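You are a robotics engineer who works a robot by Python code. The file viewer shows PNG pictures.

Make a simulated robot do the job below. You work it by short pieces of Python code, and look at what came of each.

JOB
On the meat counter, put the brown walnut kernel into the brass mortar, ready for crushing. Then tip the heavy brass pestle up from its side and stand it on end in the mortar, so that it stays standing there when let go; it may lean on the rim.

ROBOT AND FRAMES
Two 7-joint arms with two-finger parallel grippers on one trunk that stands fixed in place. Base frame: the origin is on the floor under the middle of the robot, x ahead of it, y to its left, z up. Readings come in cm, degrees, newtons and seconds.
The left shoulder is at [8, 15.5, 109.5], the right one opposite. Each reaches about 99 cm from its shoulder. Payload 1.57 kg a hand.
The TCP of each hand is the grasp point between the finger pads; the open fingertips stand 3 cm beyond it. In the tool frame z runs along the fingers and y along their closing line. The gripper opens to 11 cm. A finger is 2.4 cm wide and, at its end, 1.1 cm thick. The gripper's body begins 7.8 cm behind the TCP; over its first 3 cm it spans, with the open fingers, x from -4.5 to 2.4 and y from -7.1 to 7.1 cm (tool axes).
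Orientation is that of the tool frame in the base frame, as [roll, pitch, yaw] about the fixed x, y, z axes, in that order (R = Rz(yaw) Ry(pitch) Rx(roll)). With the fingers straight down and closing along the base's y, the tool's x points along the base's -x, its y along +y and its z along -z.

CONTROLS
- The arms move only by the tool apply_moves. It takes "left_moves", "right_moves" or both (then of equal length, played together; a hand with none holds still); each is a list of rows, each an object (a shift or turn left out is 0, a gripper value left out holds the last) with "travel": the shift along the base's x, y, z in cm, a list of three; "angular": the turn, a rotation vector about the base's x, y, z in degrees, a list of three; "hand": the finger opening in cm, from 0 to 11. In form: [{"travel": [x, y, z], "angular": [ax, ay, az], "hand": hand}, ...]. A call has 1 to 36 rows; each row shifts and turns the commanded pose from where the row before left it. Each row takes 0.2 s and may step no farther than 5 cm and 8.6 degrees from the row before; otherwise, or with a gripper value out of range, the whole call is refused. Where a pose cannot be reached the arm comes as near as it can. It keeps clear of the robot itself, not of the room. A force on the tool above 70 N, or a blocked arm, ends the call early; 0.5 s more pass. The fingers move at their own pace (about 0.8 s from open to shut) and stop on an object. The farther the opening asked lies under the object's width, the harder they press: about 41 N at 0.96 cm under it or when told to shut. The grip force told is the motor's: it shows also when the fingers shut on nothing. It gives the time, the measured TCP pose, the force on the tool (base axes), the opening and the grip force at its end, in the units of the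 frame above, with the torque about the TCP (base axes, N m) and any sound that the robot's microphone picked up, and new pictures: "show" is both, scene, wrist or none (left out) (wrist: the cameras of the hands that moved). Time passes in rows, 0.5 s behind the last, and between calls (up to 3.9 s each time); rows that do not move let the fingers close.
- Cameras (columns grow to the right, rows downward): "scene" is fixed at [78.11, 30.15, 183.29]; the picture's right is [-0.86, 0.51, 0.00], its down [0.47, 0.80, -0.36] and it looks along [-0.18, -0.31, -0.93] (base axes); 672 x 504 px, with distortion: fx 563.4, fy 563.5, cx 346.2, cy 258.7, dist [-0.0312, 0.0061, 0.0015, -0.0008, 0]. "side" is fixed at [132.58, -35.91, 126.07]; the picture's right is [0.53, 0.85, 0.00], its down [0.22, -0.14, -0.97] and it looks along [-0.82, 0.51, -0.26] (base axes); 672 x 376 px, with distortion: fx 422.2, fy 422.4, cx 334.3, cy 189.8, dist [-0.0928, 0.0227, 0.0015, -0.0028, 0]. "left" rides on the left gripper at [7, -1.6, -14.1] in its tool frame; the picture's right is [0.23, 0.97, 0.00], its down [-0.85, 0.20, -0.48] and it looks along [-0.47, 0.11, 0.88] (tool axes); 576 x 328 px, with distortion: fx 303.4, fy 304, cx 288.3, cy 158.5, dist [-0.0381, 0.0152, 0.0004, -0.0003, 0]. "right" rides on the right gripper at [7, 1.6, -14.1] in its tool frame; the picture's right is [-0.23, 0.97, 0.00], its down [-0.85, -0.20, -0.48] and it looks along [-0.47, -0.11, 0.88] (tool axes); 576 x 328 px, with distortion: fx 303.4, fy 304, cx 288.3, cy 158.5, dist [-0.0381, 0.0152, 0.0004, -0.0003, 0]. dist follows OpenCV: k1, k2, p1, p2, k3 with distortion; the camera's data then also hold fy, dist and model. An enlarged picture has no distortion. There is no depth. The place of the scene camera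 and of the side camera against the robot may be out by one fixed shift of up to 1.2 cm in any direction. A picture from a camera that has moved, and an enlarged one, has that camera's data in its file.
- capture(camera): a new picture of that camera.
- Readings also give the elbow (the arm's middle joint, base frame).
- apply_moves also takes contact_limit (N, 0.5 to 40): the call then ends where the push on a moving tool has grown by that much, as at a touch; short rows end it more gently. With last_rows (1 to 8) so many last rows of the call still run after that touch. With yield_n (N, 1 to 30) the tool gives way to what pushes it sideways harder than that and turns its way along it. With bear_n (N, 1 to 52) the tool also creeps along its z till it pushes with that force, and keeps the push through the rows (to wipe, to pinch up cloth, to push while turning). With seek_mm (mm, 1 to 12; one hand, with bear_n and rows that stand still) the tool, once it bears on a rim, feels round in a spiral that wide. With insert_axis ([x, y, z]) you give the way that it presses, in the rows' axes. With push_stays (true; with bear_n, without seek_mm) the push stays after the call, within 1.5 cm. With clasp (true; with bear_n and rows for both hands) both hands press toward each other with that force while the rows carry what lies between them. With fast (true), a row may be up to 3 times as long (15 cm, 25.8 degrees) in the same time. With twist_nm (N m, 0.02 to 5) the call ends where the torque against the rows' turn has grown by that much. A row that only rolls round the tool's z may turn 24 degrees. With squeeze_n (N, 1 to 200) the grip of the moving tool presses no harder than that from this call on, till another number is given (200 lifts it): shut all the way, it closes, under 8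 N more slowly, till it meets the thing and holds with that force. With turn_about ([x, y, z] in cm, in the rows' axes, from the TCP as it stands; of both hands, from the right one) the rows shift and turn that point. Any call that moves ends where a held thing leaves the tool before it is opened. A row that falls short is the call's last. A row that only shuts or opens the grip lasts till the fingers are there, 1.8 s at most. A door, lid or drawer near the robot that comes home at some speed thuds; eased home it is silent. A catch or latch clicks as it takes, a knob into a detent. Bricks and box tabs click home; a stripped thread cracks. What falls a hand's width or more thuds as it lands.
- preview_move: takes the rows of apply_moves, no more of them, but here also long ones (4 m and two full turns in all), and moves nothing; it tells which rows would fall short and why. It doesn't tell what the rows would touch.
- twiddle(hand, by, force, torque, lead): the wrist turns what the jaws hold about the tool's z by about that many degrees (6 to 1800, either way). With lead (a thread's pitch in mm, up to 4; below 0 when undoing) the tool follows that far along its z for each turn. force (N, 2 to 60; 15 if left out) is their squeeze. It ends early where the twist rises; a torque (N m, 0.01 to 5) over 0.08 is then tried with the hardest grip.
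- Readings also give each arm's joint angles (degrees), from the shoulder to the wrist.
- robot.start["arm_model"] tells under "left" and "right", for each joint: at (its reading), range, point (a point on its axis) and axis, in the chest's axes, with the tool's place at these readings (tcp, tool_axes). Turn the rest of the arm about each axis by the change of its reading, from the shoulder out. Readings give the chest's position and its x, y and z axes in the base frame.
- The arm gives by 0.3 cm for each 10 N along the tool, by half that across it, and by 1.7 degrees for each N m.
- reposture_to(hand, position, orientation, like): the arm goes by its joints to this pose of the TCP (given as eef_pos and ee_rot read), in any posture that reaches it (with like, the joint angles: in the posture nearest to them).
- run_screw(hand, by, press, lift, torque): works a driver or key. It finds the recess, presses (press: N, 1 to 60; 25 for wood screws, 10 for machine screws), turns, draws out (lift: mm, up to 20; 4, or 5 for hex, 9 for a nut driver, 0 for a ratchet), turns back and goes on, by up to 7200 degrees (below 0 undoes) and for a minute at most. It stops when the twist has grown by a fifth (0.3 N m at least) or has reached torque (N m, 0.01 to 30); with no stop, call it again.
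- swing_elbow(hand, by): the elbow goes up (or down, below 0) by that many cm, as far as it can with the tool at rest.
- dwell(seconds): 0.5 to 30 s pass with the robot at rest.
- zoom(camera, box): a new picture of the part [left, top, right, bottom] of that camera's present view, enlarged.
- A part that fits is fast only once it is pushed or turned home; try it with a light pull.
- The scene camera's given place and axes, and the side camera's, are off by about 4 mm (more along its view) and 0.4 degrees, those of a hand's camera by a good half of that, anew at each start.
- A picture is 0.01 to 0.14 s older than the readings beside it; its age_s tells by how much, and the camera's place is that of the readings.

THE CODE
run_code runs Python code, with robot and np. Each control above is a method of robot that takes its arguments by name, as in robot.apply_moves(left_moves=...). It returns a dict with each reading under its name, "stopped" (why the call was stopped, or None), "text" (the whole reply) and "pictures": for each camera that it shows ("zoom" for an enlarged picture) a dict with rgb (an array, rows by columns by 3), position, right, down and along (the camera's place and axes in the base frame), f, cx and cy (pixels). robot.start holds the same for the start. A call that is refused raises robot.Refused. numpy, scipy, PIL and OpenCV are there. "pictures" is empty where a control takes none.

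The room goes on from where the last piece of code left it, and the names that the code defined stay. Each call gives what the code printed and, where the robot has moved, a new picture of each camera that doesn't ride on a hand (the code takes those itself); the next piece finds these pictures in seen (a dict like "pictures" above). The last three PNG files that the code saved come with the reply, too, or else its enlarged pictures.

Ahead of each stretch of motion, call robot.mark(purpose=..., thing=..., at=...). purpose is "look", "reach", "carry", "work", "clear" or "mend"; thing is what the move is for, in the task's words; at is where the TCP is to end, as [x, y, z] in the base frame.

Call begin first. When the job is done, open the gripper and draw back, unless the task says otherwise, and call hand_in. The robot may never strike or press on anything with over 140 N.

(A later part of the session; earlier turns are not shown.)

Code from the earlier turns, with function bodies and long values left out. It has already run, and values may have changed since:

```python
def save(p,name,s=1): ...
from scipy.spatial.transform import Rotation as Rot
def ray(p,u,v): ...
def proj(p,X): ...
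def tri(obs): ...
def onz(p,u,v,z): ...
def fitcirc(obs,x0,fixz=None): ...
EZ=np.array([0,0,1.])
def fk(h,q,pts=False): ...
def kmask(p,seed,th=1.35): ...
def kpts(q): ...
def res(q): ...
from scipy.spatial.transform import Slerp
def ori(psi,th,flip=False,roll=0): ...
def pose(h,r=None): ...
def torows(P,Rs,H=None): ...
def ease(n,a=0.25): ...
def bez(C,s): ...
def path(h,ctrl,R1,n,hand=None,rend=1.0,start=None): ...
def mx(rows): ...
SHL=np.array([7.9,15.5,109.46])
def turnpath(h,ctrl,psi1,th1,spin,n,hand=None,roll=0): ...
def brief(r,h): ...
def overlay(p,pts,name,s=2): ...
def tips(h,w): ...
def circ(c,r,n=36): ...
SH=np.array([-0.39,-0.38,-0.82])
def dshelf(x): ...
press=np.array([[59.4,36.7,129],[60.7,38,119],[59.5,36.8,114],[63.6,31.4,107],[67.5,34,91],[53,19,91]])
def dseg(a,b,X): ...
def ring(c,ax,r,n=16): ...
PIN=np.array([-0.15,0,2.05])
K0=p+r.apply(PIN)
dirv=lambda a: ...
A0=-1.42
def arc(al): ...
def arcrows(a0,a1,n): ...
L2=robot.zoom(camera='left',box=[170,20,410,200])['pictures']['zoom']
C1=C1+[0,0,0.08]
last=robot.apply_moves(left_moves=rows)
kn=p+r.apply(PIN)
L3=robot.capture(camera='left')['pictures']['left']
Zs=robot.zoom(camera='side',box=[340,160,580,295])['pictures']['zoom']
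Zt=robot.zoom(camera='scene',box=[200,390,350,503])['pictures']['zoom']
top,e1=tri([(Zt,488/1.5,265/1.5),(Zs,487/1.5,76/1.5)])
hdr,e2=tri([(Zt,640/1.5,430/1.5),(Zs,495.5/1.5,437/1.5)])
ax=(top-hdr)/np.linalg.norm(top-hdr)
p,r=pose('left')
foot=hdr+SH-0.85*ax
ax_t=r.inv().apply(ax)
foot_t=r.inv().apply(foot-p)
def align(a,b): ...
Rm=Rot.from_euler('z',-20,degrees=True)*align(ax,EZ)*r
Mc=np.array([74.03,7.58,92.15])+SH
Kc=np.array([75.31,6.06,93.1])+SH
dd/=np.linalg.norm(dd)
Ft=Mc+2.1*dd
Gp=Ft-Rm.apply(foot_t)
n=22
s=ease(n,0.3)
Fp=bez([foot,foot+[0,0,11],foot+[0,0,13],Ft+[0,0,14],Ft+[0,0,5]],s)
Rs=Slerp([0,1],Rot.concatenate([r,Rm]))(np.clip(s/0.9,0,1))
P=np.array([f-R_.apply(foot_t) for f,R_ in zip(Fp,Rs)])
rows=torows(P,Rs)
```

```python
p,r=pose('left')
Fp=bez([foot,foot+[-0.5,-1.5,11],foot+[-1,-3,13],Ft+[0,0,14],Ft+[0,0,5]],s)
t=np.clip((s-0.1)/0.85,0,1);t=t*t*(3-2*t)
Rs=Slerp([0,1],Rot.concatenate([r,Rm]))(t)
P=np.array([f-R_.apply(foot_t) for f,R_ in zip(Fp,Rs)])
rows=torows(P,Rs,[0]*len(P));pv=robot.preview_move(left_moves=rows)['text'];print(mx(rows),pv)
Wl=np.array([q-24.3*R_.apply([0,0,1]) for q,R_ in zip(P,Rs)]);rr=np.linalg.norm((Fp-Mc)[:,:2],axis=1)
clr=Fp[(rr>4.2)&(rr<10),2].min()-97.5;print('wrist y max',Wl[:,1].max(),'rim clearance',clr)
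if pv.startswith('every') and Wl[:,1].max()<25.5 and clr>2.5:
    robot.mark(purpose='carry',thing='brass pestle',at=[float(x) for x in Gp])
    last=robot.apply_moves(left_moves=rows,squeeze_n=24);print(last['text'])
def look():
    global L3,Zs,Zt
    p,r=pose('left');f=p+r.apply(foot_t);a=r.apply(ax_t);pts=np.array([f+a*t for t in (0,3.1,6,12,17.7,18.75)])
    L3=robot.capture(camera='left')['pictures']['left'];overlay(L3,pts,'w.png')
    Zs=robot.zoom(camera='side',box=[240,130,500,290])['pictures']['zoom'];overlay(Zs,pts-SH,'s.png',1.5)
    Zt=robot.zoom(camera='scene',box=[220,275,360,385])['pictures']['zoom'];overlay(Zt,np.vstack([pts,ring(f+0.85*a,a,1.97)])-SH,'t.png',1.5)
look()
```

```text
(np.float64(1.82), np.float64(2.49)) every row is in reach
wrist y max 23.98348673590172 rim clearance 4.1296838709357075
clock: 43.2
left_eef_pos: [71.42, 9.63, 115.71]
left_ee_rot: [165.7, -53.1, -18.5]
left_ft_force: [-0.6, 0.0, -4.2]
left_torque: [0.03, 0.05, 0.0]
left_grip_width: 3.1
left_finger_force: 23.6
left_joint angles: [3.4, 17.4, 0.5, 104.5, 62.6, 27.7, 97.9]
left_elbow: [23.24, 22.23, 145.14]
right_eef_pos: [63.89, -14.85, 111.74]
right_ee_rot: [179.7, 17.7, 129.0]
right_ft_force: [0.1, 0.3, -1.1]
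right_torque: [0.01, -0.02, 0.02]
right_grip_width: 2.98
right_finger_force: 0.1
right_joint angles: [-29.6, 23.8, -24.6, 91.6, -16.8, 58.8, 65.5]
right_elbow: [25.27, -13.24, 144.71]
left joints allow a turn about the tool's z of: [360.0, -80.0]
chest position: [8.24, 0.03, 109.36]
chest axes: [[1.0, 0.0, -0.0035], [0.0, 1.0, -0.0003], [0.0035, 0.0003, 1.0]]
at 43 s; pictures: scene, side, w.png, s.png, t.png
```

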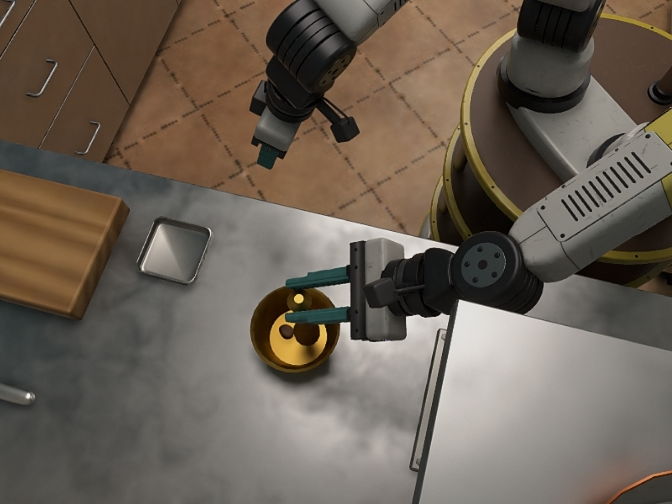

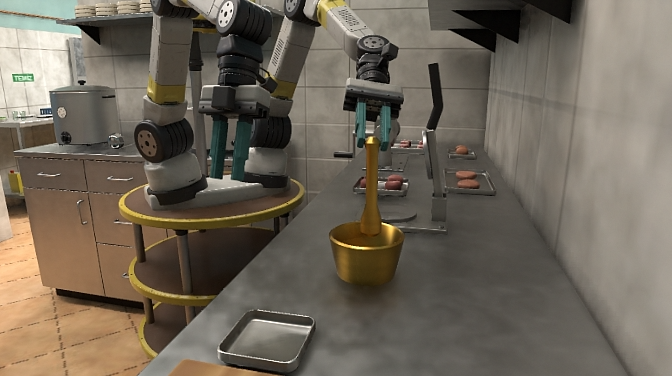

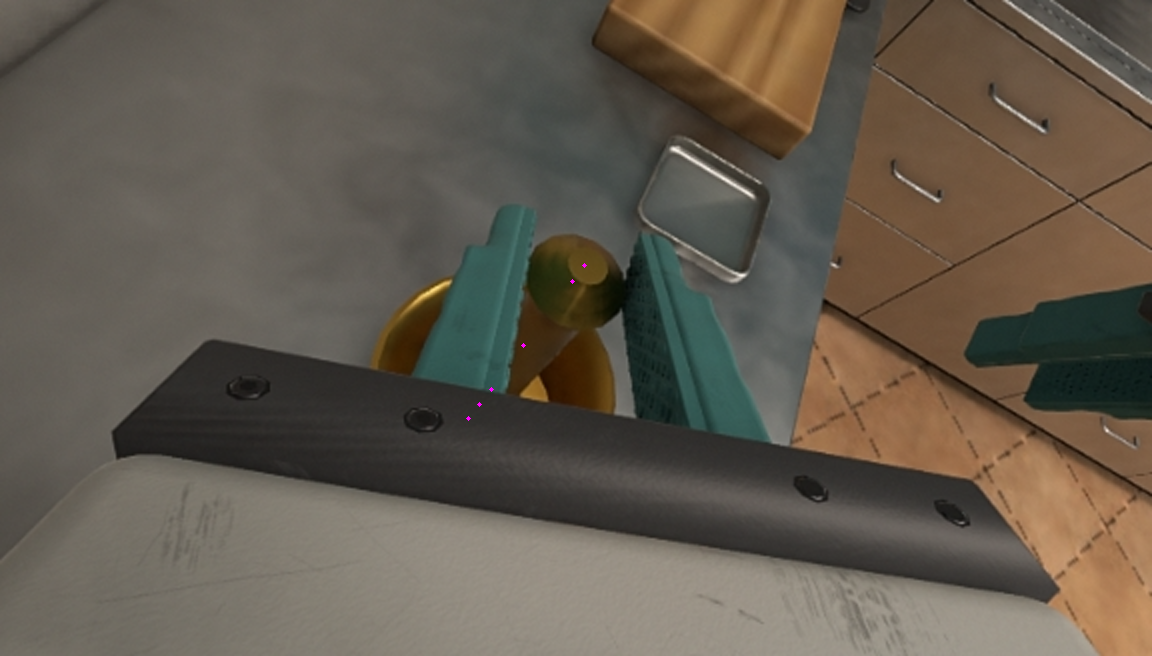

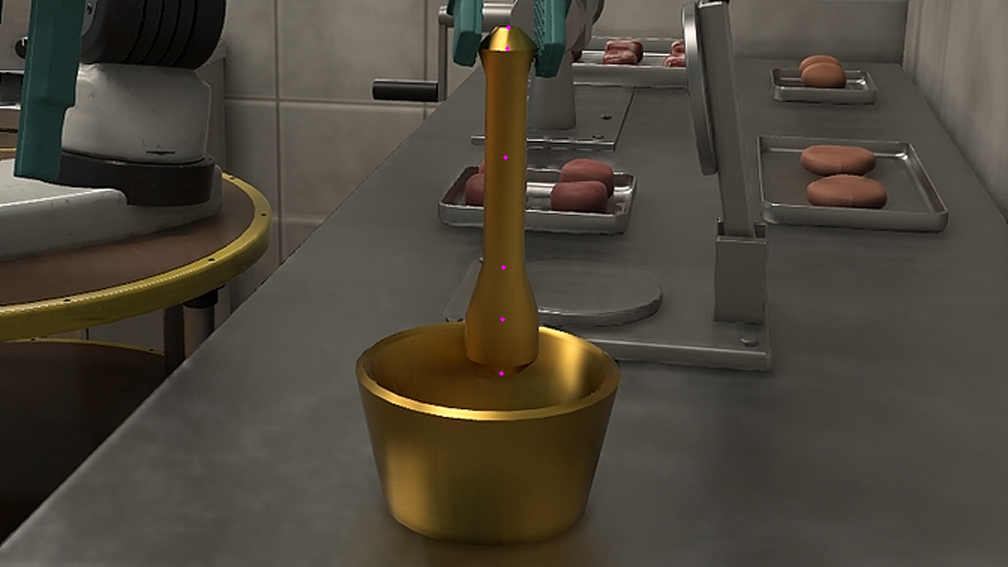

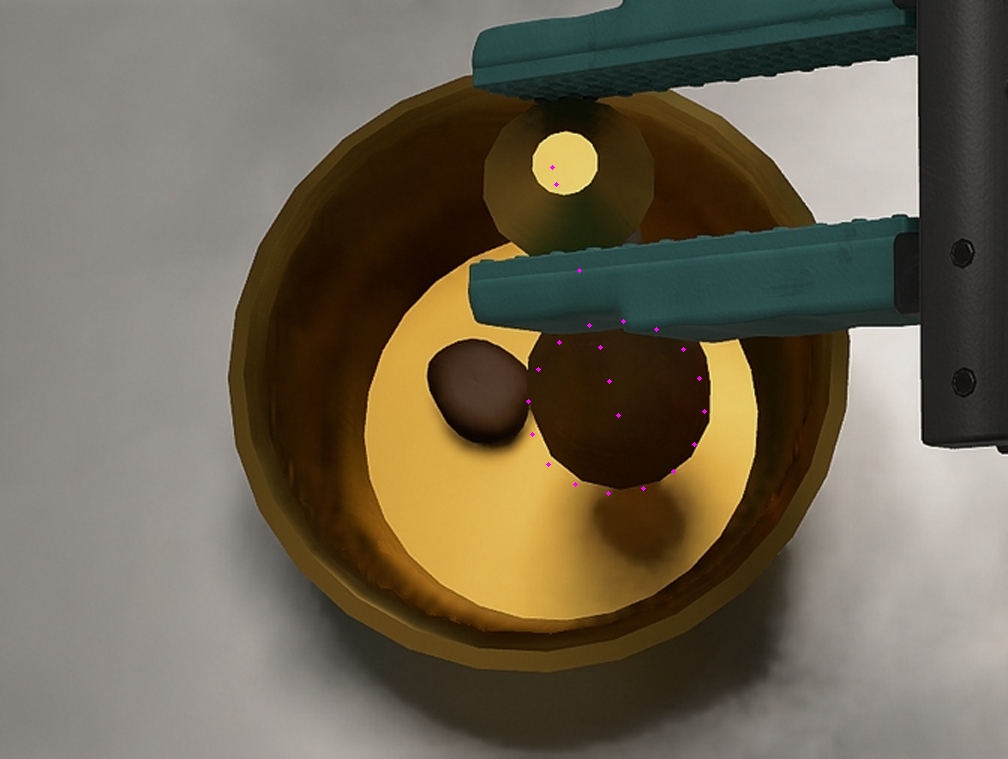

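```python
top,e1=tri([(Zt,565/1.5,163/1.5),(Zs,508/1.5,28/1.5)]);hdr,e2=tri([(Zt,621/1.5,402/1.5),(Zs,501.5/1.5,354/1.5)])
ax=(top-hdr)/np.linalg.norm(top-hdr);foot=hdr+SH-0.85*ax
print(top+SH,foot,e1,e2,ax,np.degrees(np.arccos(ax[2])),np.linalg.norm(top-hdr))
d=Ft-foot;print(d)
if np.degrees(np.arccos(ax[2]))<2 and np.linalg.norm(d[:2])<0.7:
    p0,r0=pose('left')
    fr=np.array([0,.05,.13,.22,.31,.40,.49,.58,.67,.76,.84,.90,.94,.97,.99,1.01,1.03,1.05])
    P=p0+np.outer(fr,[0,0,d[2]])+np.outer(np.clip(fr/0.6,0,1),[d[0],d[1],0])
    last=robot.apply_moves(left_moves=torows(P,[r0]*len(P)),contact_limit=4);brief(last,'left')
    look()
```

```text
[ 72.35   8.9  115.15] [72.50722763  8.92096368 96.66003128] [0.07, 0.07] [0.03, 0.03] [-0.00850309 -0.00113375  0.99996321] 0.49150862065471845 17.640649081028737
[-0.21991269 -0.11465017 -5.33003128]
{'stopped': "stopped in row 17 (left hand): the force on the tool changed by as much as was asked; the commanded pose now lies on the row's line, as far along as the tool got", 'clock': 47.2, 'left_eef_pos': [71.11, 9.46, 110.25], 'left_ee_rot': [165.7, -53.1, -18.5], 'left_ft_force': [0.6, 0.6, -3.8], 'left_torque': [0.03, 0.04, -0.02], 'left_grip_width': 3.1, 'left_finger_force': 23.8, 'left_joint angles': [10.3, 21.2, 7.9, 108.9, 74.8, 23.3, 82.1], 'left_elbow': [25.54, 23.69, 143.83], "left joints allow a turn about the tool's z of": [360.0, -90.0]}
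at 47 s; pictures: scene, side, w.png, s.png, t.png
```

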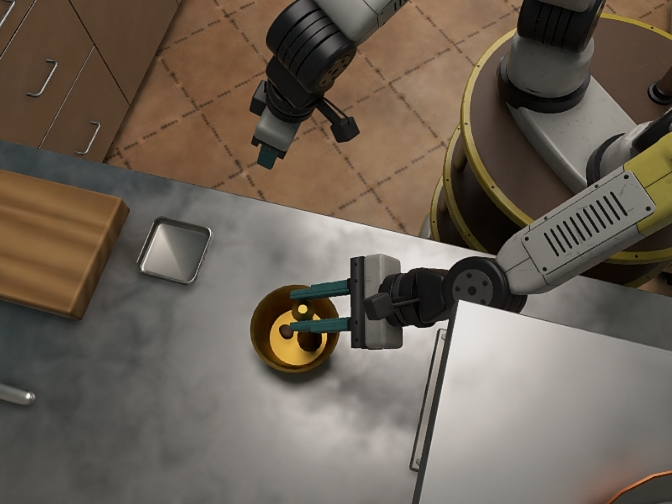

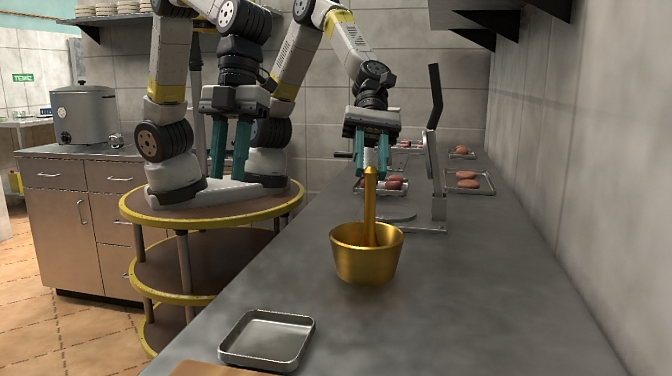

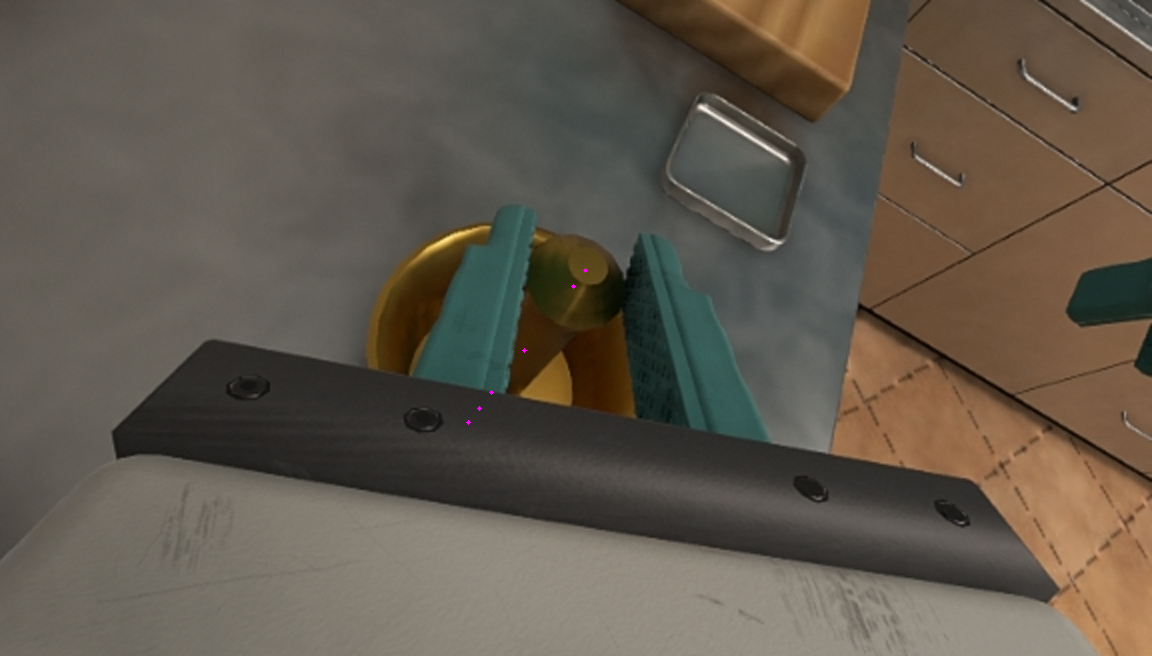

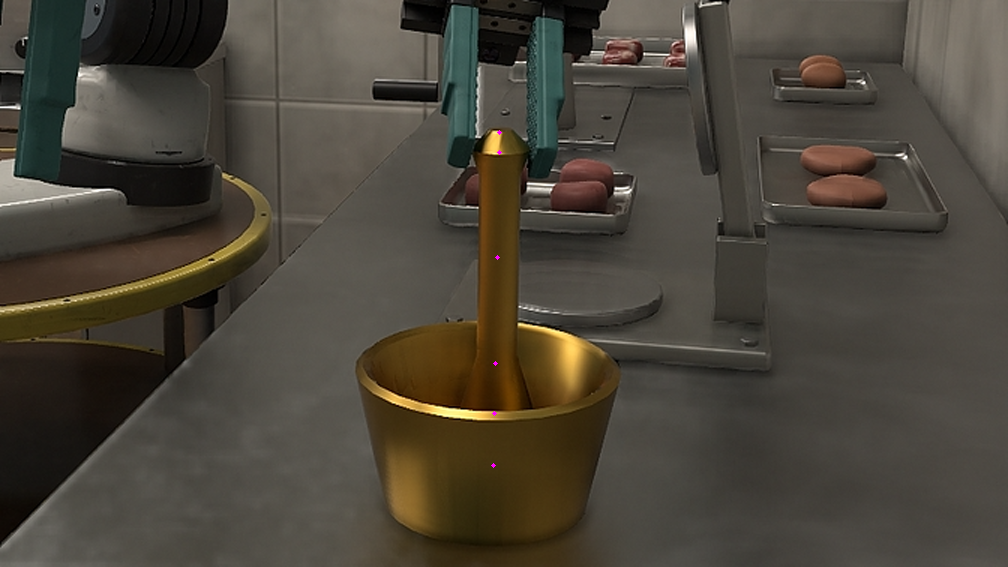

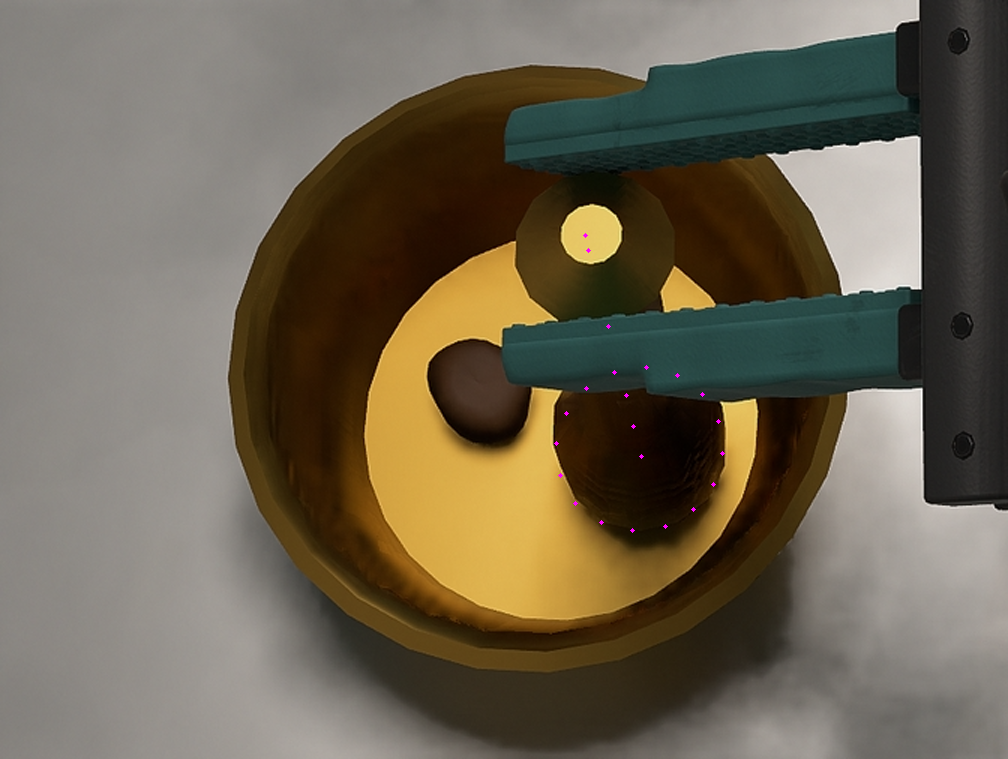

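```python
last=robot.dwell(seconds=0.5);brief(last,'left')
fz=last.get('left_mean force',last['left_ft_force'])[2]
if fz<-2.0:
    last=robot.apply_moves(left_moves=[{'travel':[0,0,-0.1]},{'travel':[0,0,0]},{'travel':[0,0,0]}]);brief(last,'left')
    fz=max(last.get('left_mean force',last['left_ft_force'])[2],last['left_ft_force'][2])
if fz>-2.5:
    p0,r0=pose('left');back=p0-10*r0.apply([0,0,1])+[-3,0,3]
    robot.mark(purpose='clear',thing='brass pestle',at=[float(x) for x in back])
    last=robot.apply_moves(left_moves=[{'hand':3.5},{'hand':4.2},{'hand':5.2},{'hand':6.5}]);brief(last,'left')
look()
```

```text
{'stopped': None, 'clock': 47.7, 'left_eef_pos': [71.1, 9.66, 110.35], 'left_ee_rot': [165.8, -53.1, -18.6], 'left_ft_force': [-0.3, 0.3, -4.1], 'left_mean force': [-0.06, -0.08, -3.67], 'left_torque': [0.04, 0.08, -0.01], 'left_grip_width': 3.1, 'left_finger_force': 23.6, 'left_joint angles': [10.3, 21.3, 7.8, 108.7, 74.6, 23.4, 82.2], 'left_elbow': [25.54, 23.69, 143.83]}
{'stopped': None, 'clock': 48.3, 'left_eef_pos': [71.03, 9.59, 110.18], 'left_ee_rot': [165.6, -53.2, -18.4], 'left_ft_force': [1.0, -0.2, 0.5], 'left_mean force': [0.57, -0.36, -0.4], 'left_torque': [-0.01, -0.02, 0.02], 'left_grip_width': 3.1, 'left_finger_force': 24.6, 'left_joint angles': [10.7, 21.2, 8.1, 109.0, 75.5, 23.4, 81.2], 'left_elbow': [25.54, 23.86, 144.07], "left joints allow a turn about the tool's z of": [360.0, -90.0]}
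{'stopped': None, 'clock': 50.9, 'left_eef_pos': [71.01, 9.58, 110.14], 'left_ee_rot': [165.3, -53.3, -18.2], 'left_ft_force': [0.3, 0.0, 0.0], 'left_mean force': [-0.05, -0.13, -0.52], 'left_torque': [0.01, -0.01, 0.05], 'left_grip_width': 6.5, 'left_finger_force': 0.0, 'left_joint angles': [10.8, 21.3, 8.2, 109.0, 75.6, 23.6, 81.2], 'left_elbow': [25.63, 23.96, 143.87], "left joints allow a turn about the tool's z of": [360.0, -90.0]}
at 51 s; pictures: scene, side, w.png, s.png, t.png
```

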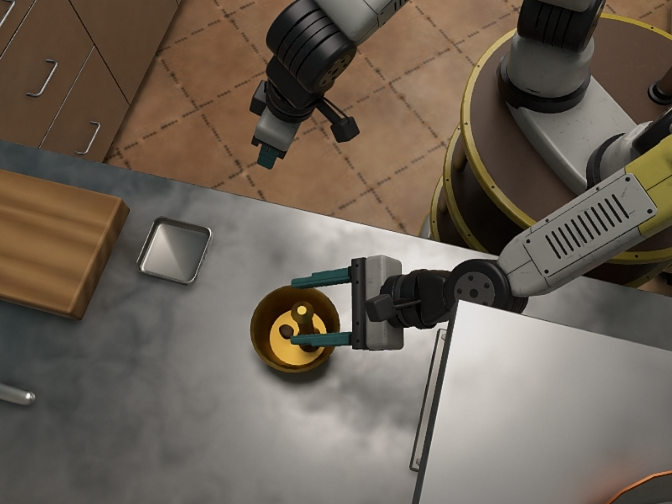

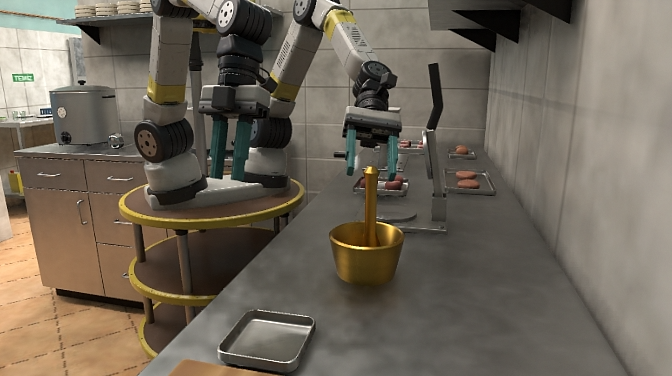

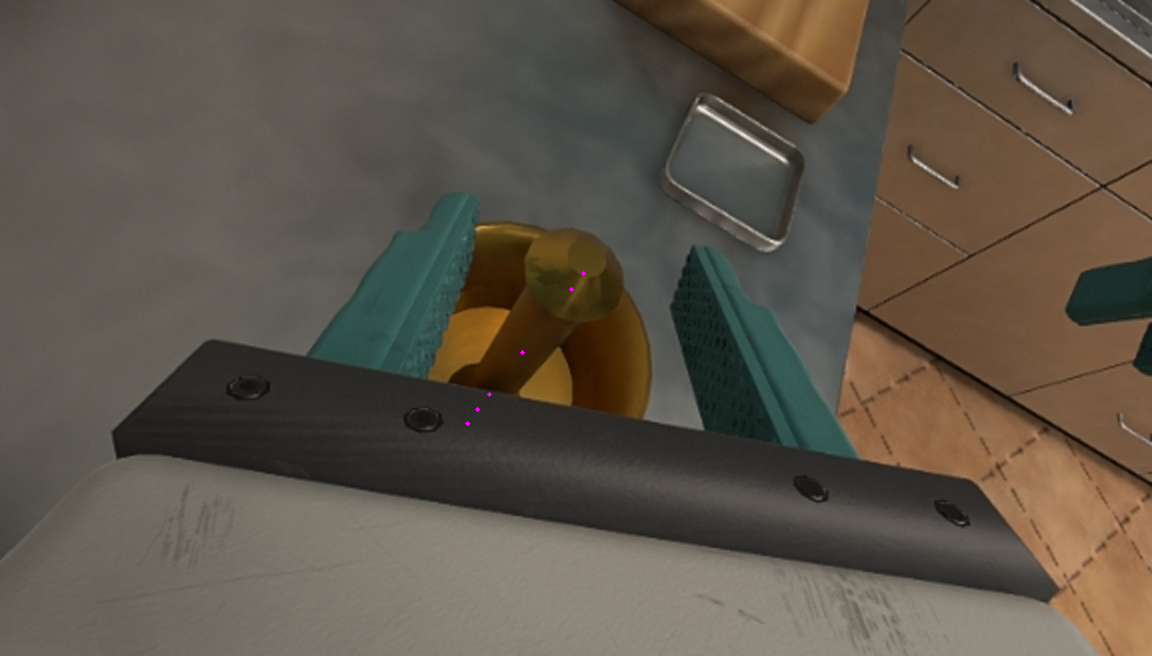

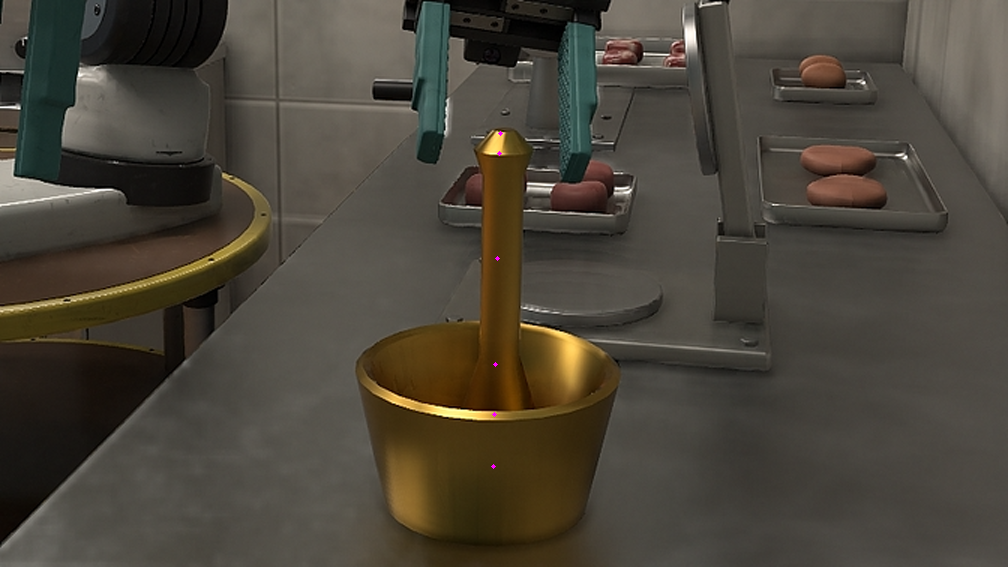

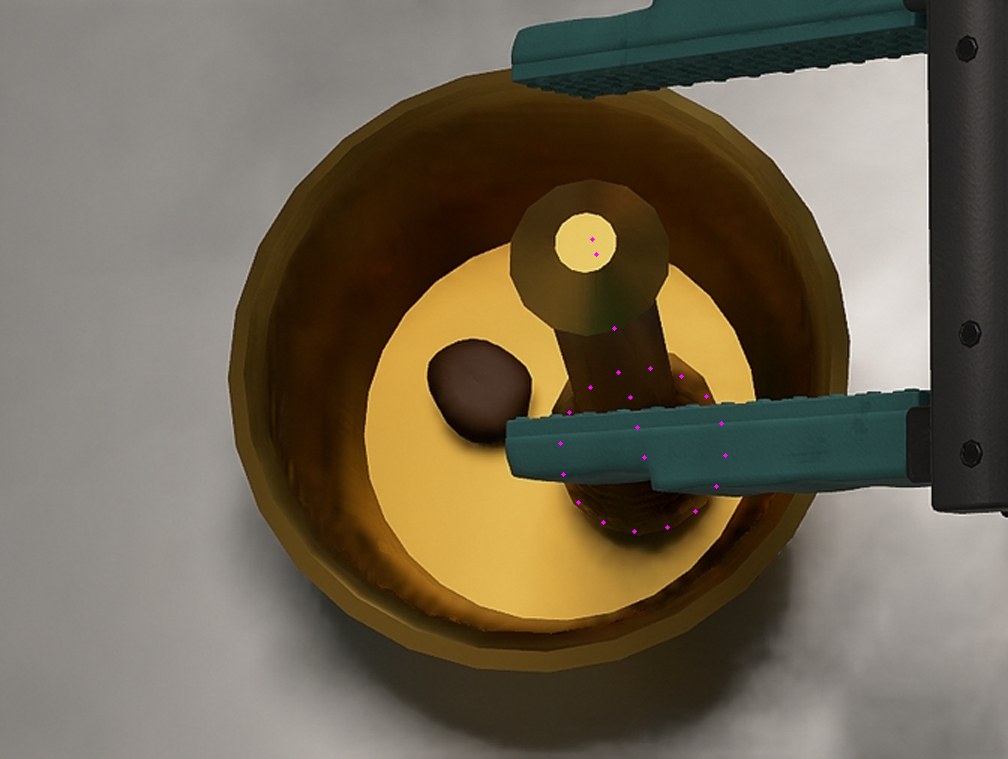

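```python
p0,r0=pose('left');zz=r0.apply([0,0,1]);back=p0-12*zz+[-3,-1,4]
rows=path('left',[p0-8*zz,back],r0,9,11);pv=robot.preview_move(left_moves=rows)['text'];print(mx(rows),pv,back)
if pv.startswith('every'):
    robot.mark(purpose='clear',thing='brass pestle',at=[float(x) for x in back])
    last=robot.apply_moves(left_moves=rows);print(last['text'])
A=robot.zoom(camera='side',box=[240,130,500,290])['pictures']['zoom']
B=robot.zoom(camera='scene',box=[220,275,360,385])['pictures']['zoom']
save(A,'s.png',1.5);save(B,'t.png',1.5)
```

```text
(np.float64(2.4), np.float64(0.0)) every row is in reach [ 60.12028803  14.37946312 121.0767624 ]
clock: 53.2
left_eef_pos: [60.25, 14.38, 121.15]
left_ee_rot: [165.0, -53.2, -18.0]
left_ft_force: [0.0, 1.1, 0.3]
left_torque: [0.05, 0.04, 0.0]
left_grip_width: 11.0
left_finger_force: 0.0
left_joint angles: [12.2, -0.4, 2.2, 116.8, 57.1, 36.1, 101.0]
left_elbow: [11.55, 22.02, 148.02]
right_eef_pos: [63.89, -14.84, 111.74]
right_ee_rot: [179.8, 17.7, 129.0]
right_ft_force: [0.1, 0.0, -0.4]
right_torque: [-0.03, -0.02, 0.01]
right_grip_width: 2.98
right_finger_force: 0.0
right_joint angles: [-29.6, 23.9, -24.6, 91.5, -16.7, 58.9, 65.5]
right_elbow: [25.37, -13.09, 144.81]
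left joints allow a turn about the tool's z of: [270.0, -70.0]
chest position: [8.43, 0.04, 109.48]
chest axes: [[1.0, 0.0, -0.0028], [0.0, 1.0, -0.0004], [0.0028, 0.0004, 1.0]]
at 53 s; pictures: scene, side, s.png, t.png
```

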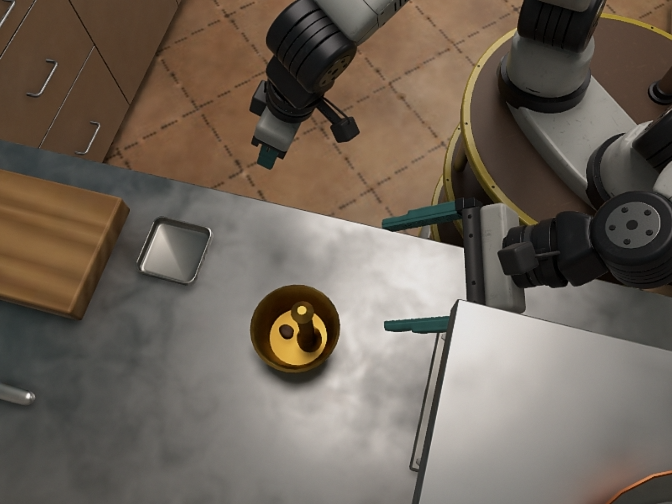

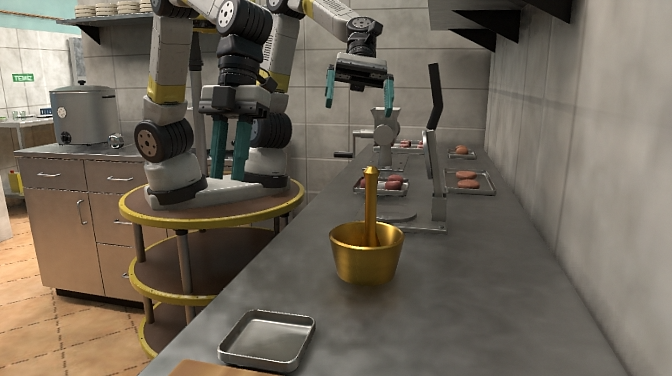

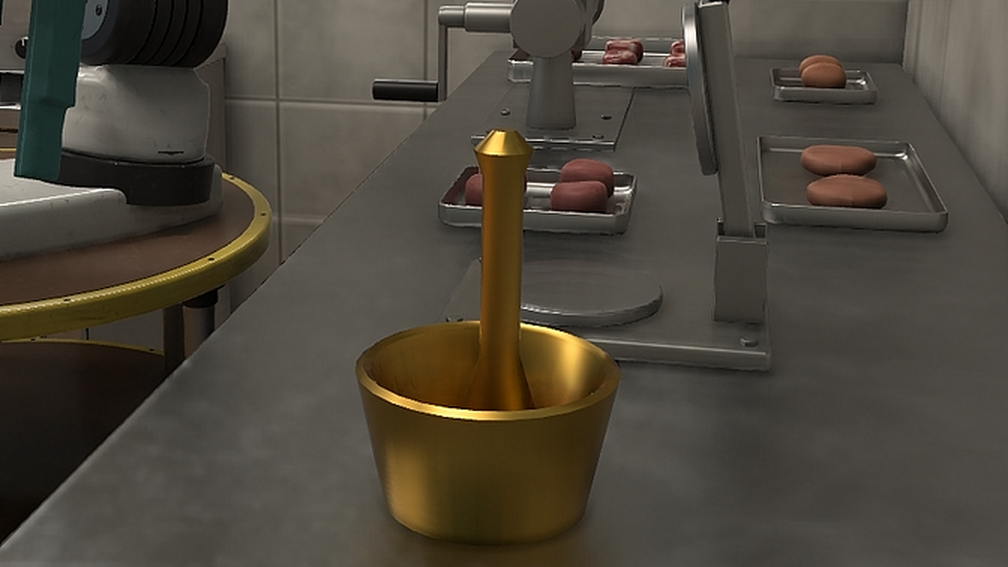

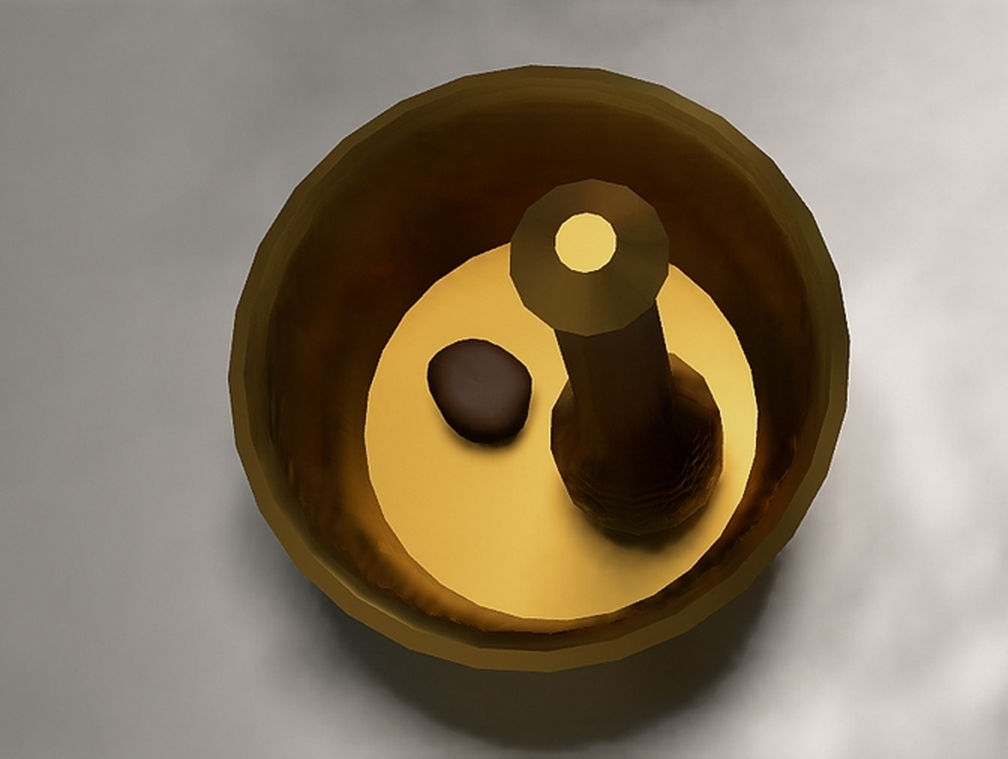

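Request:
hand_in()

```text
Handed in.
```

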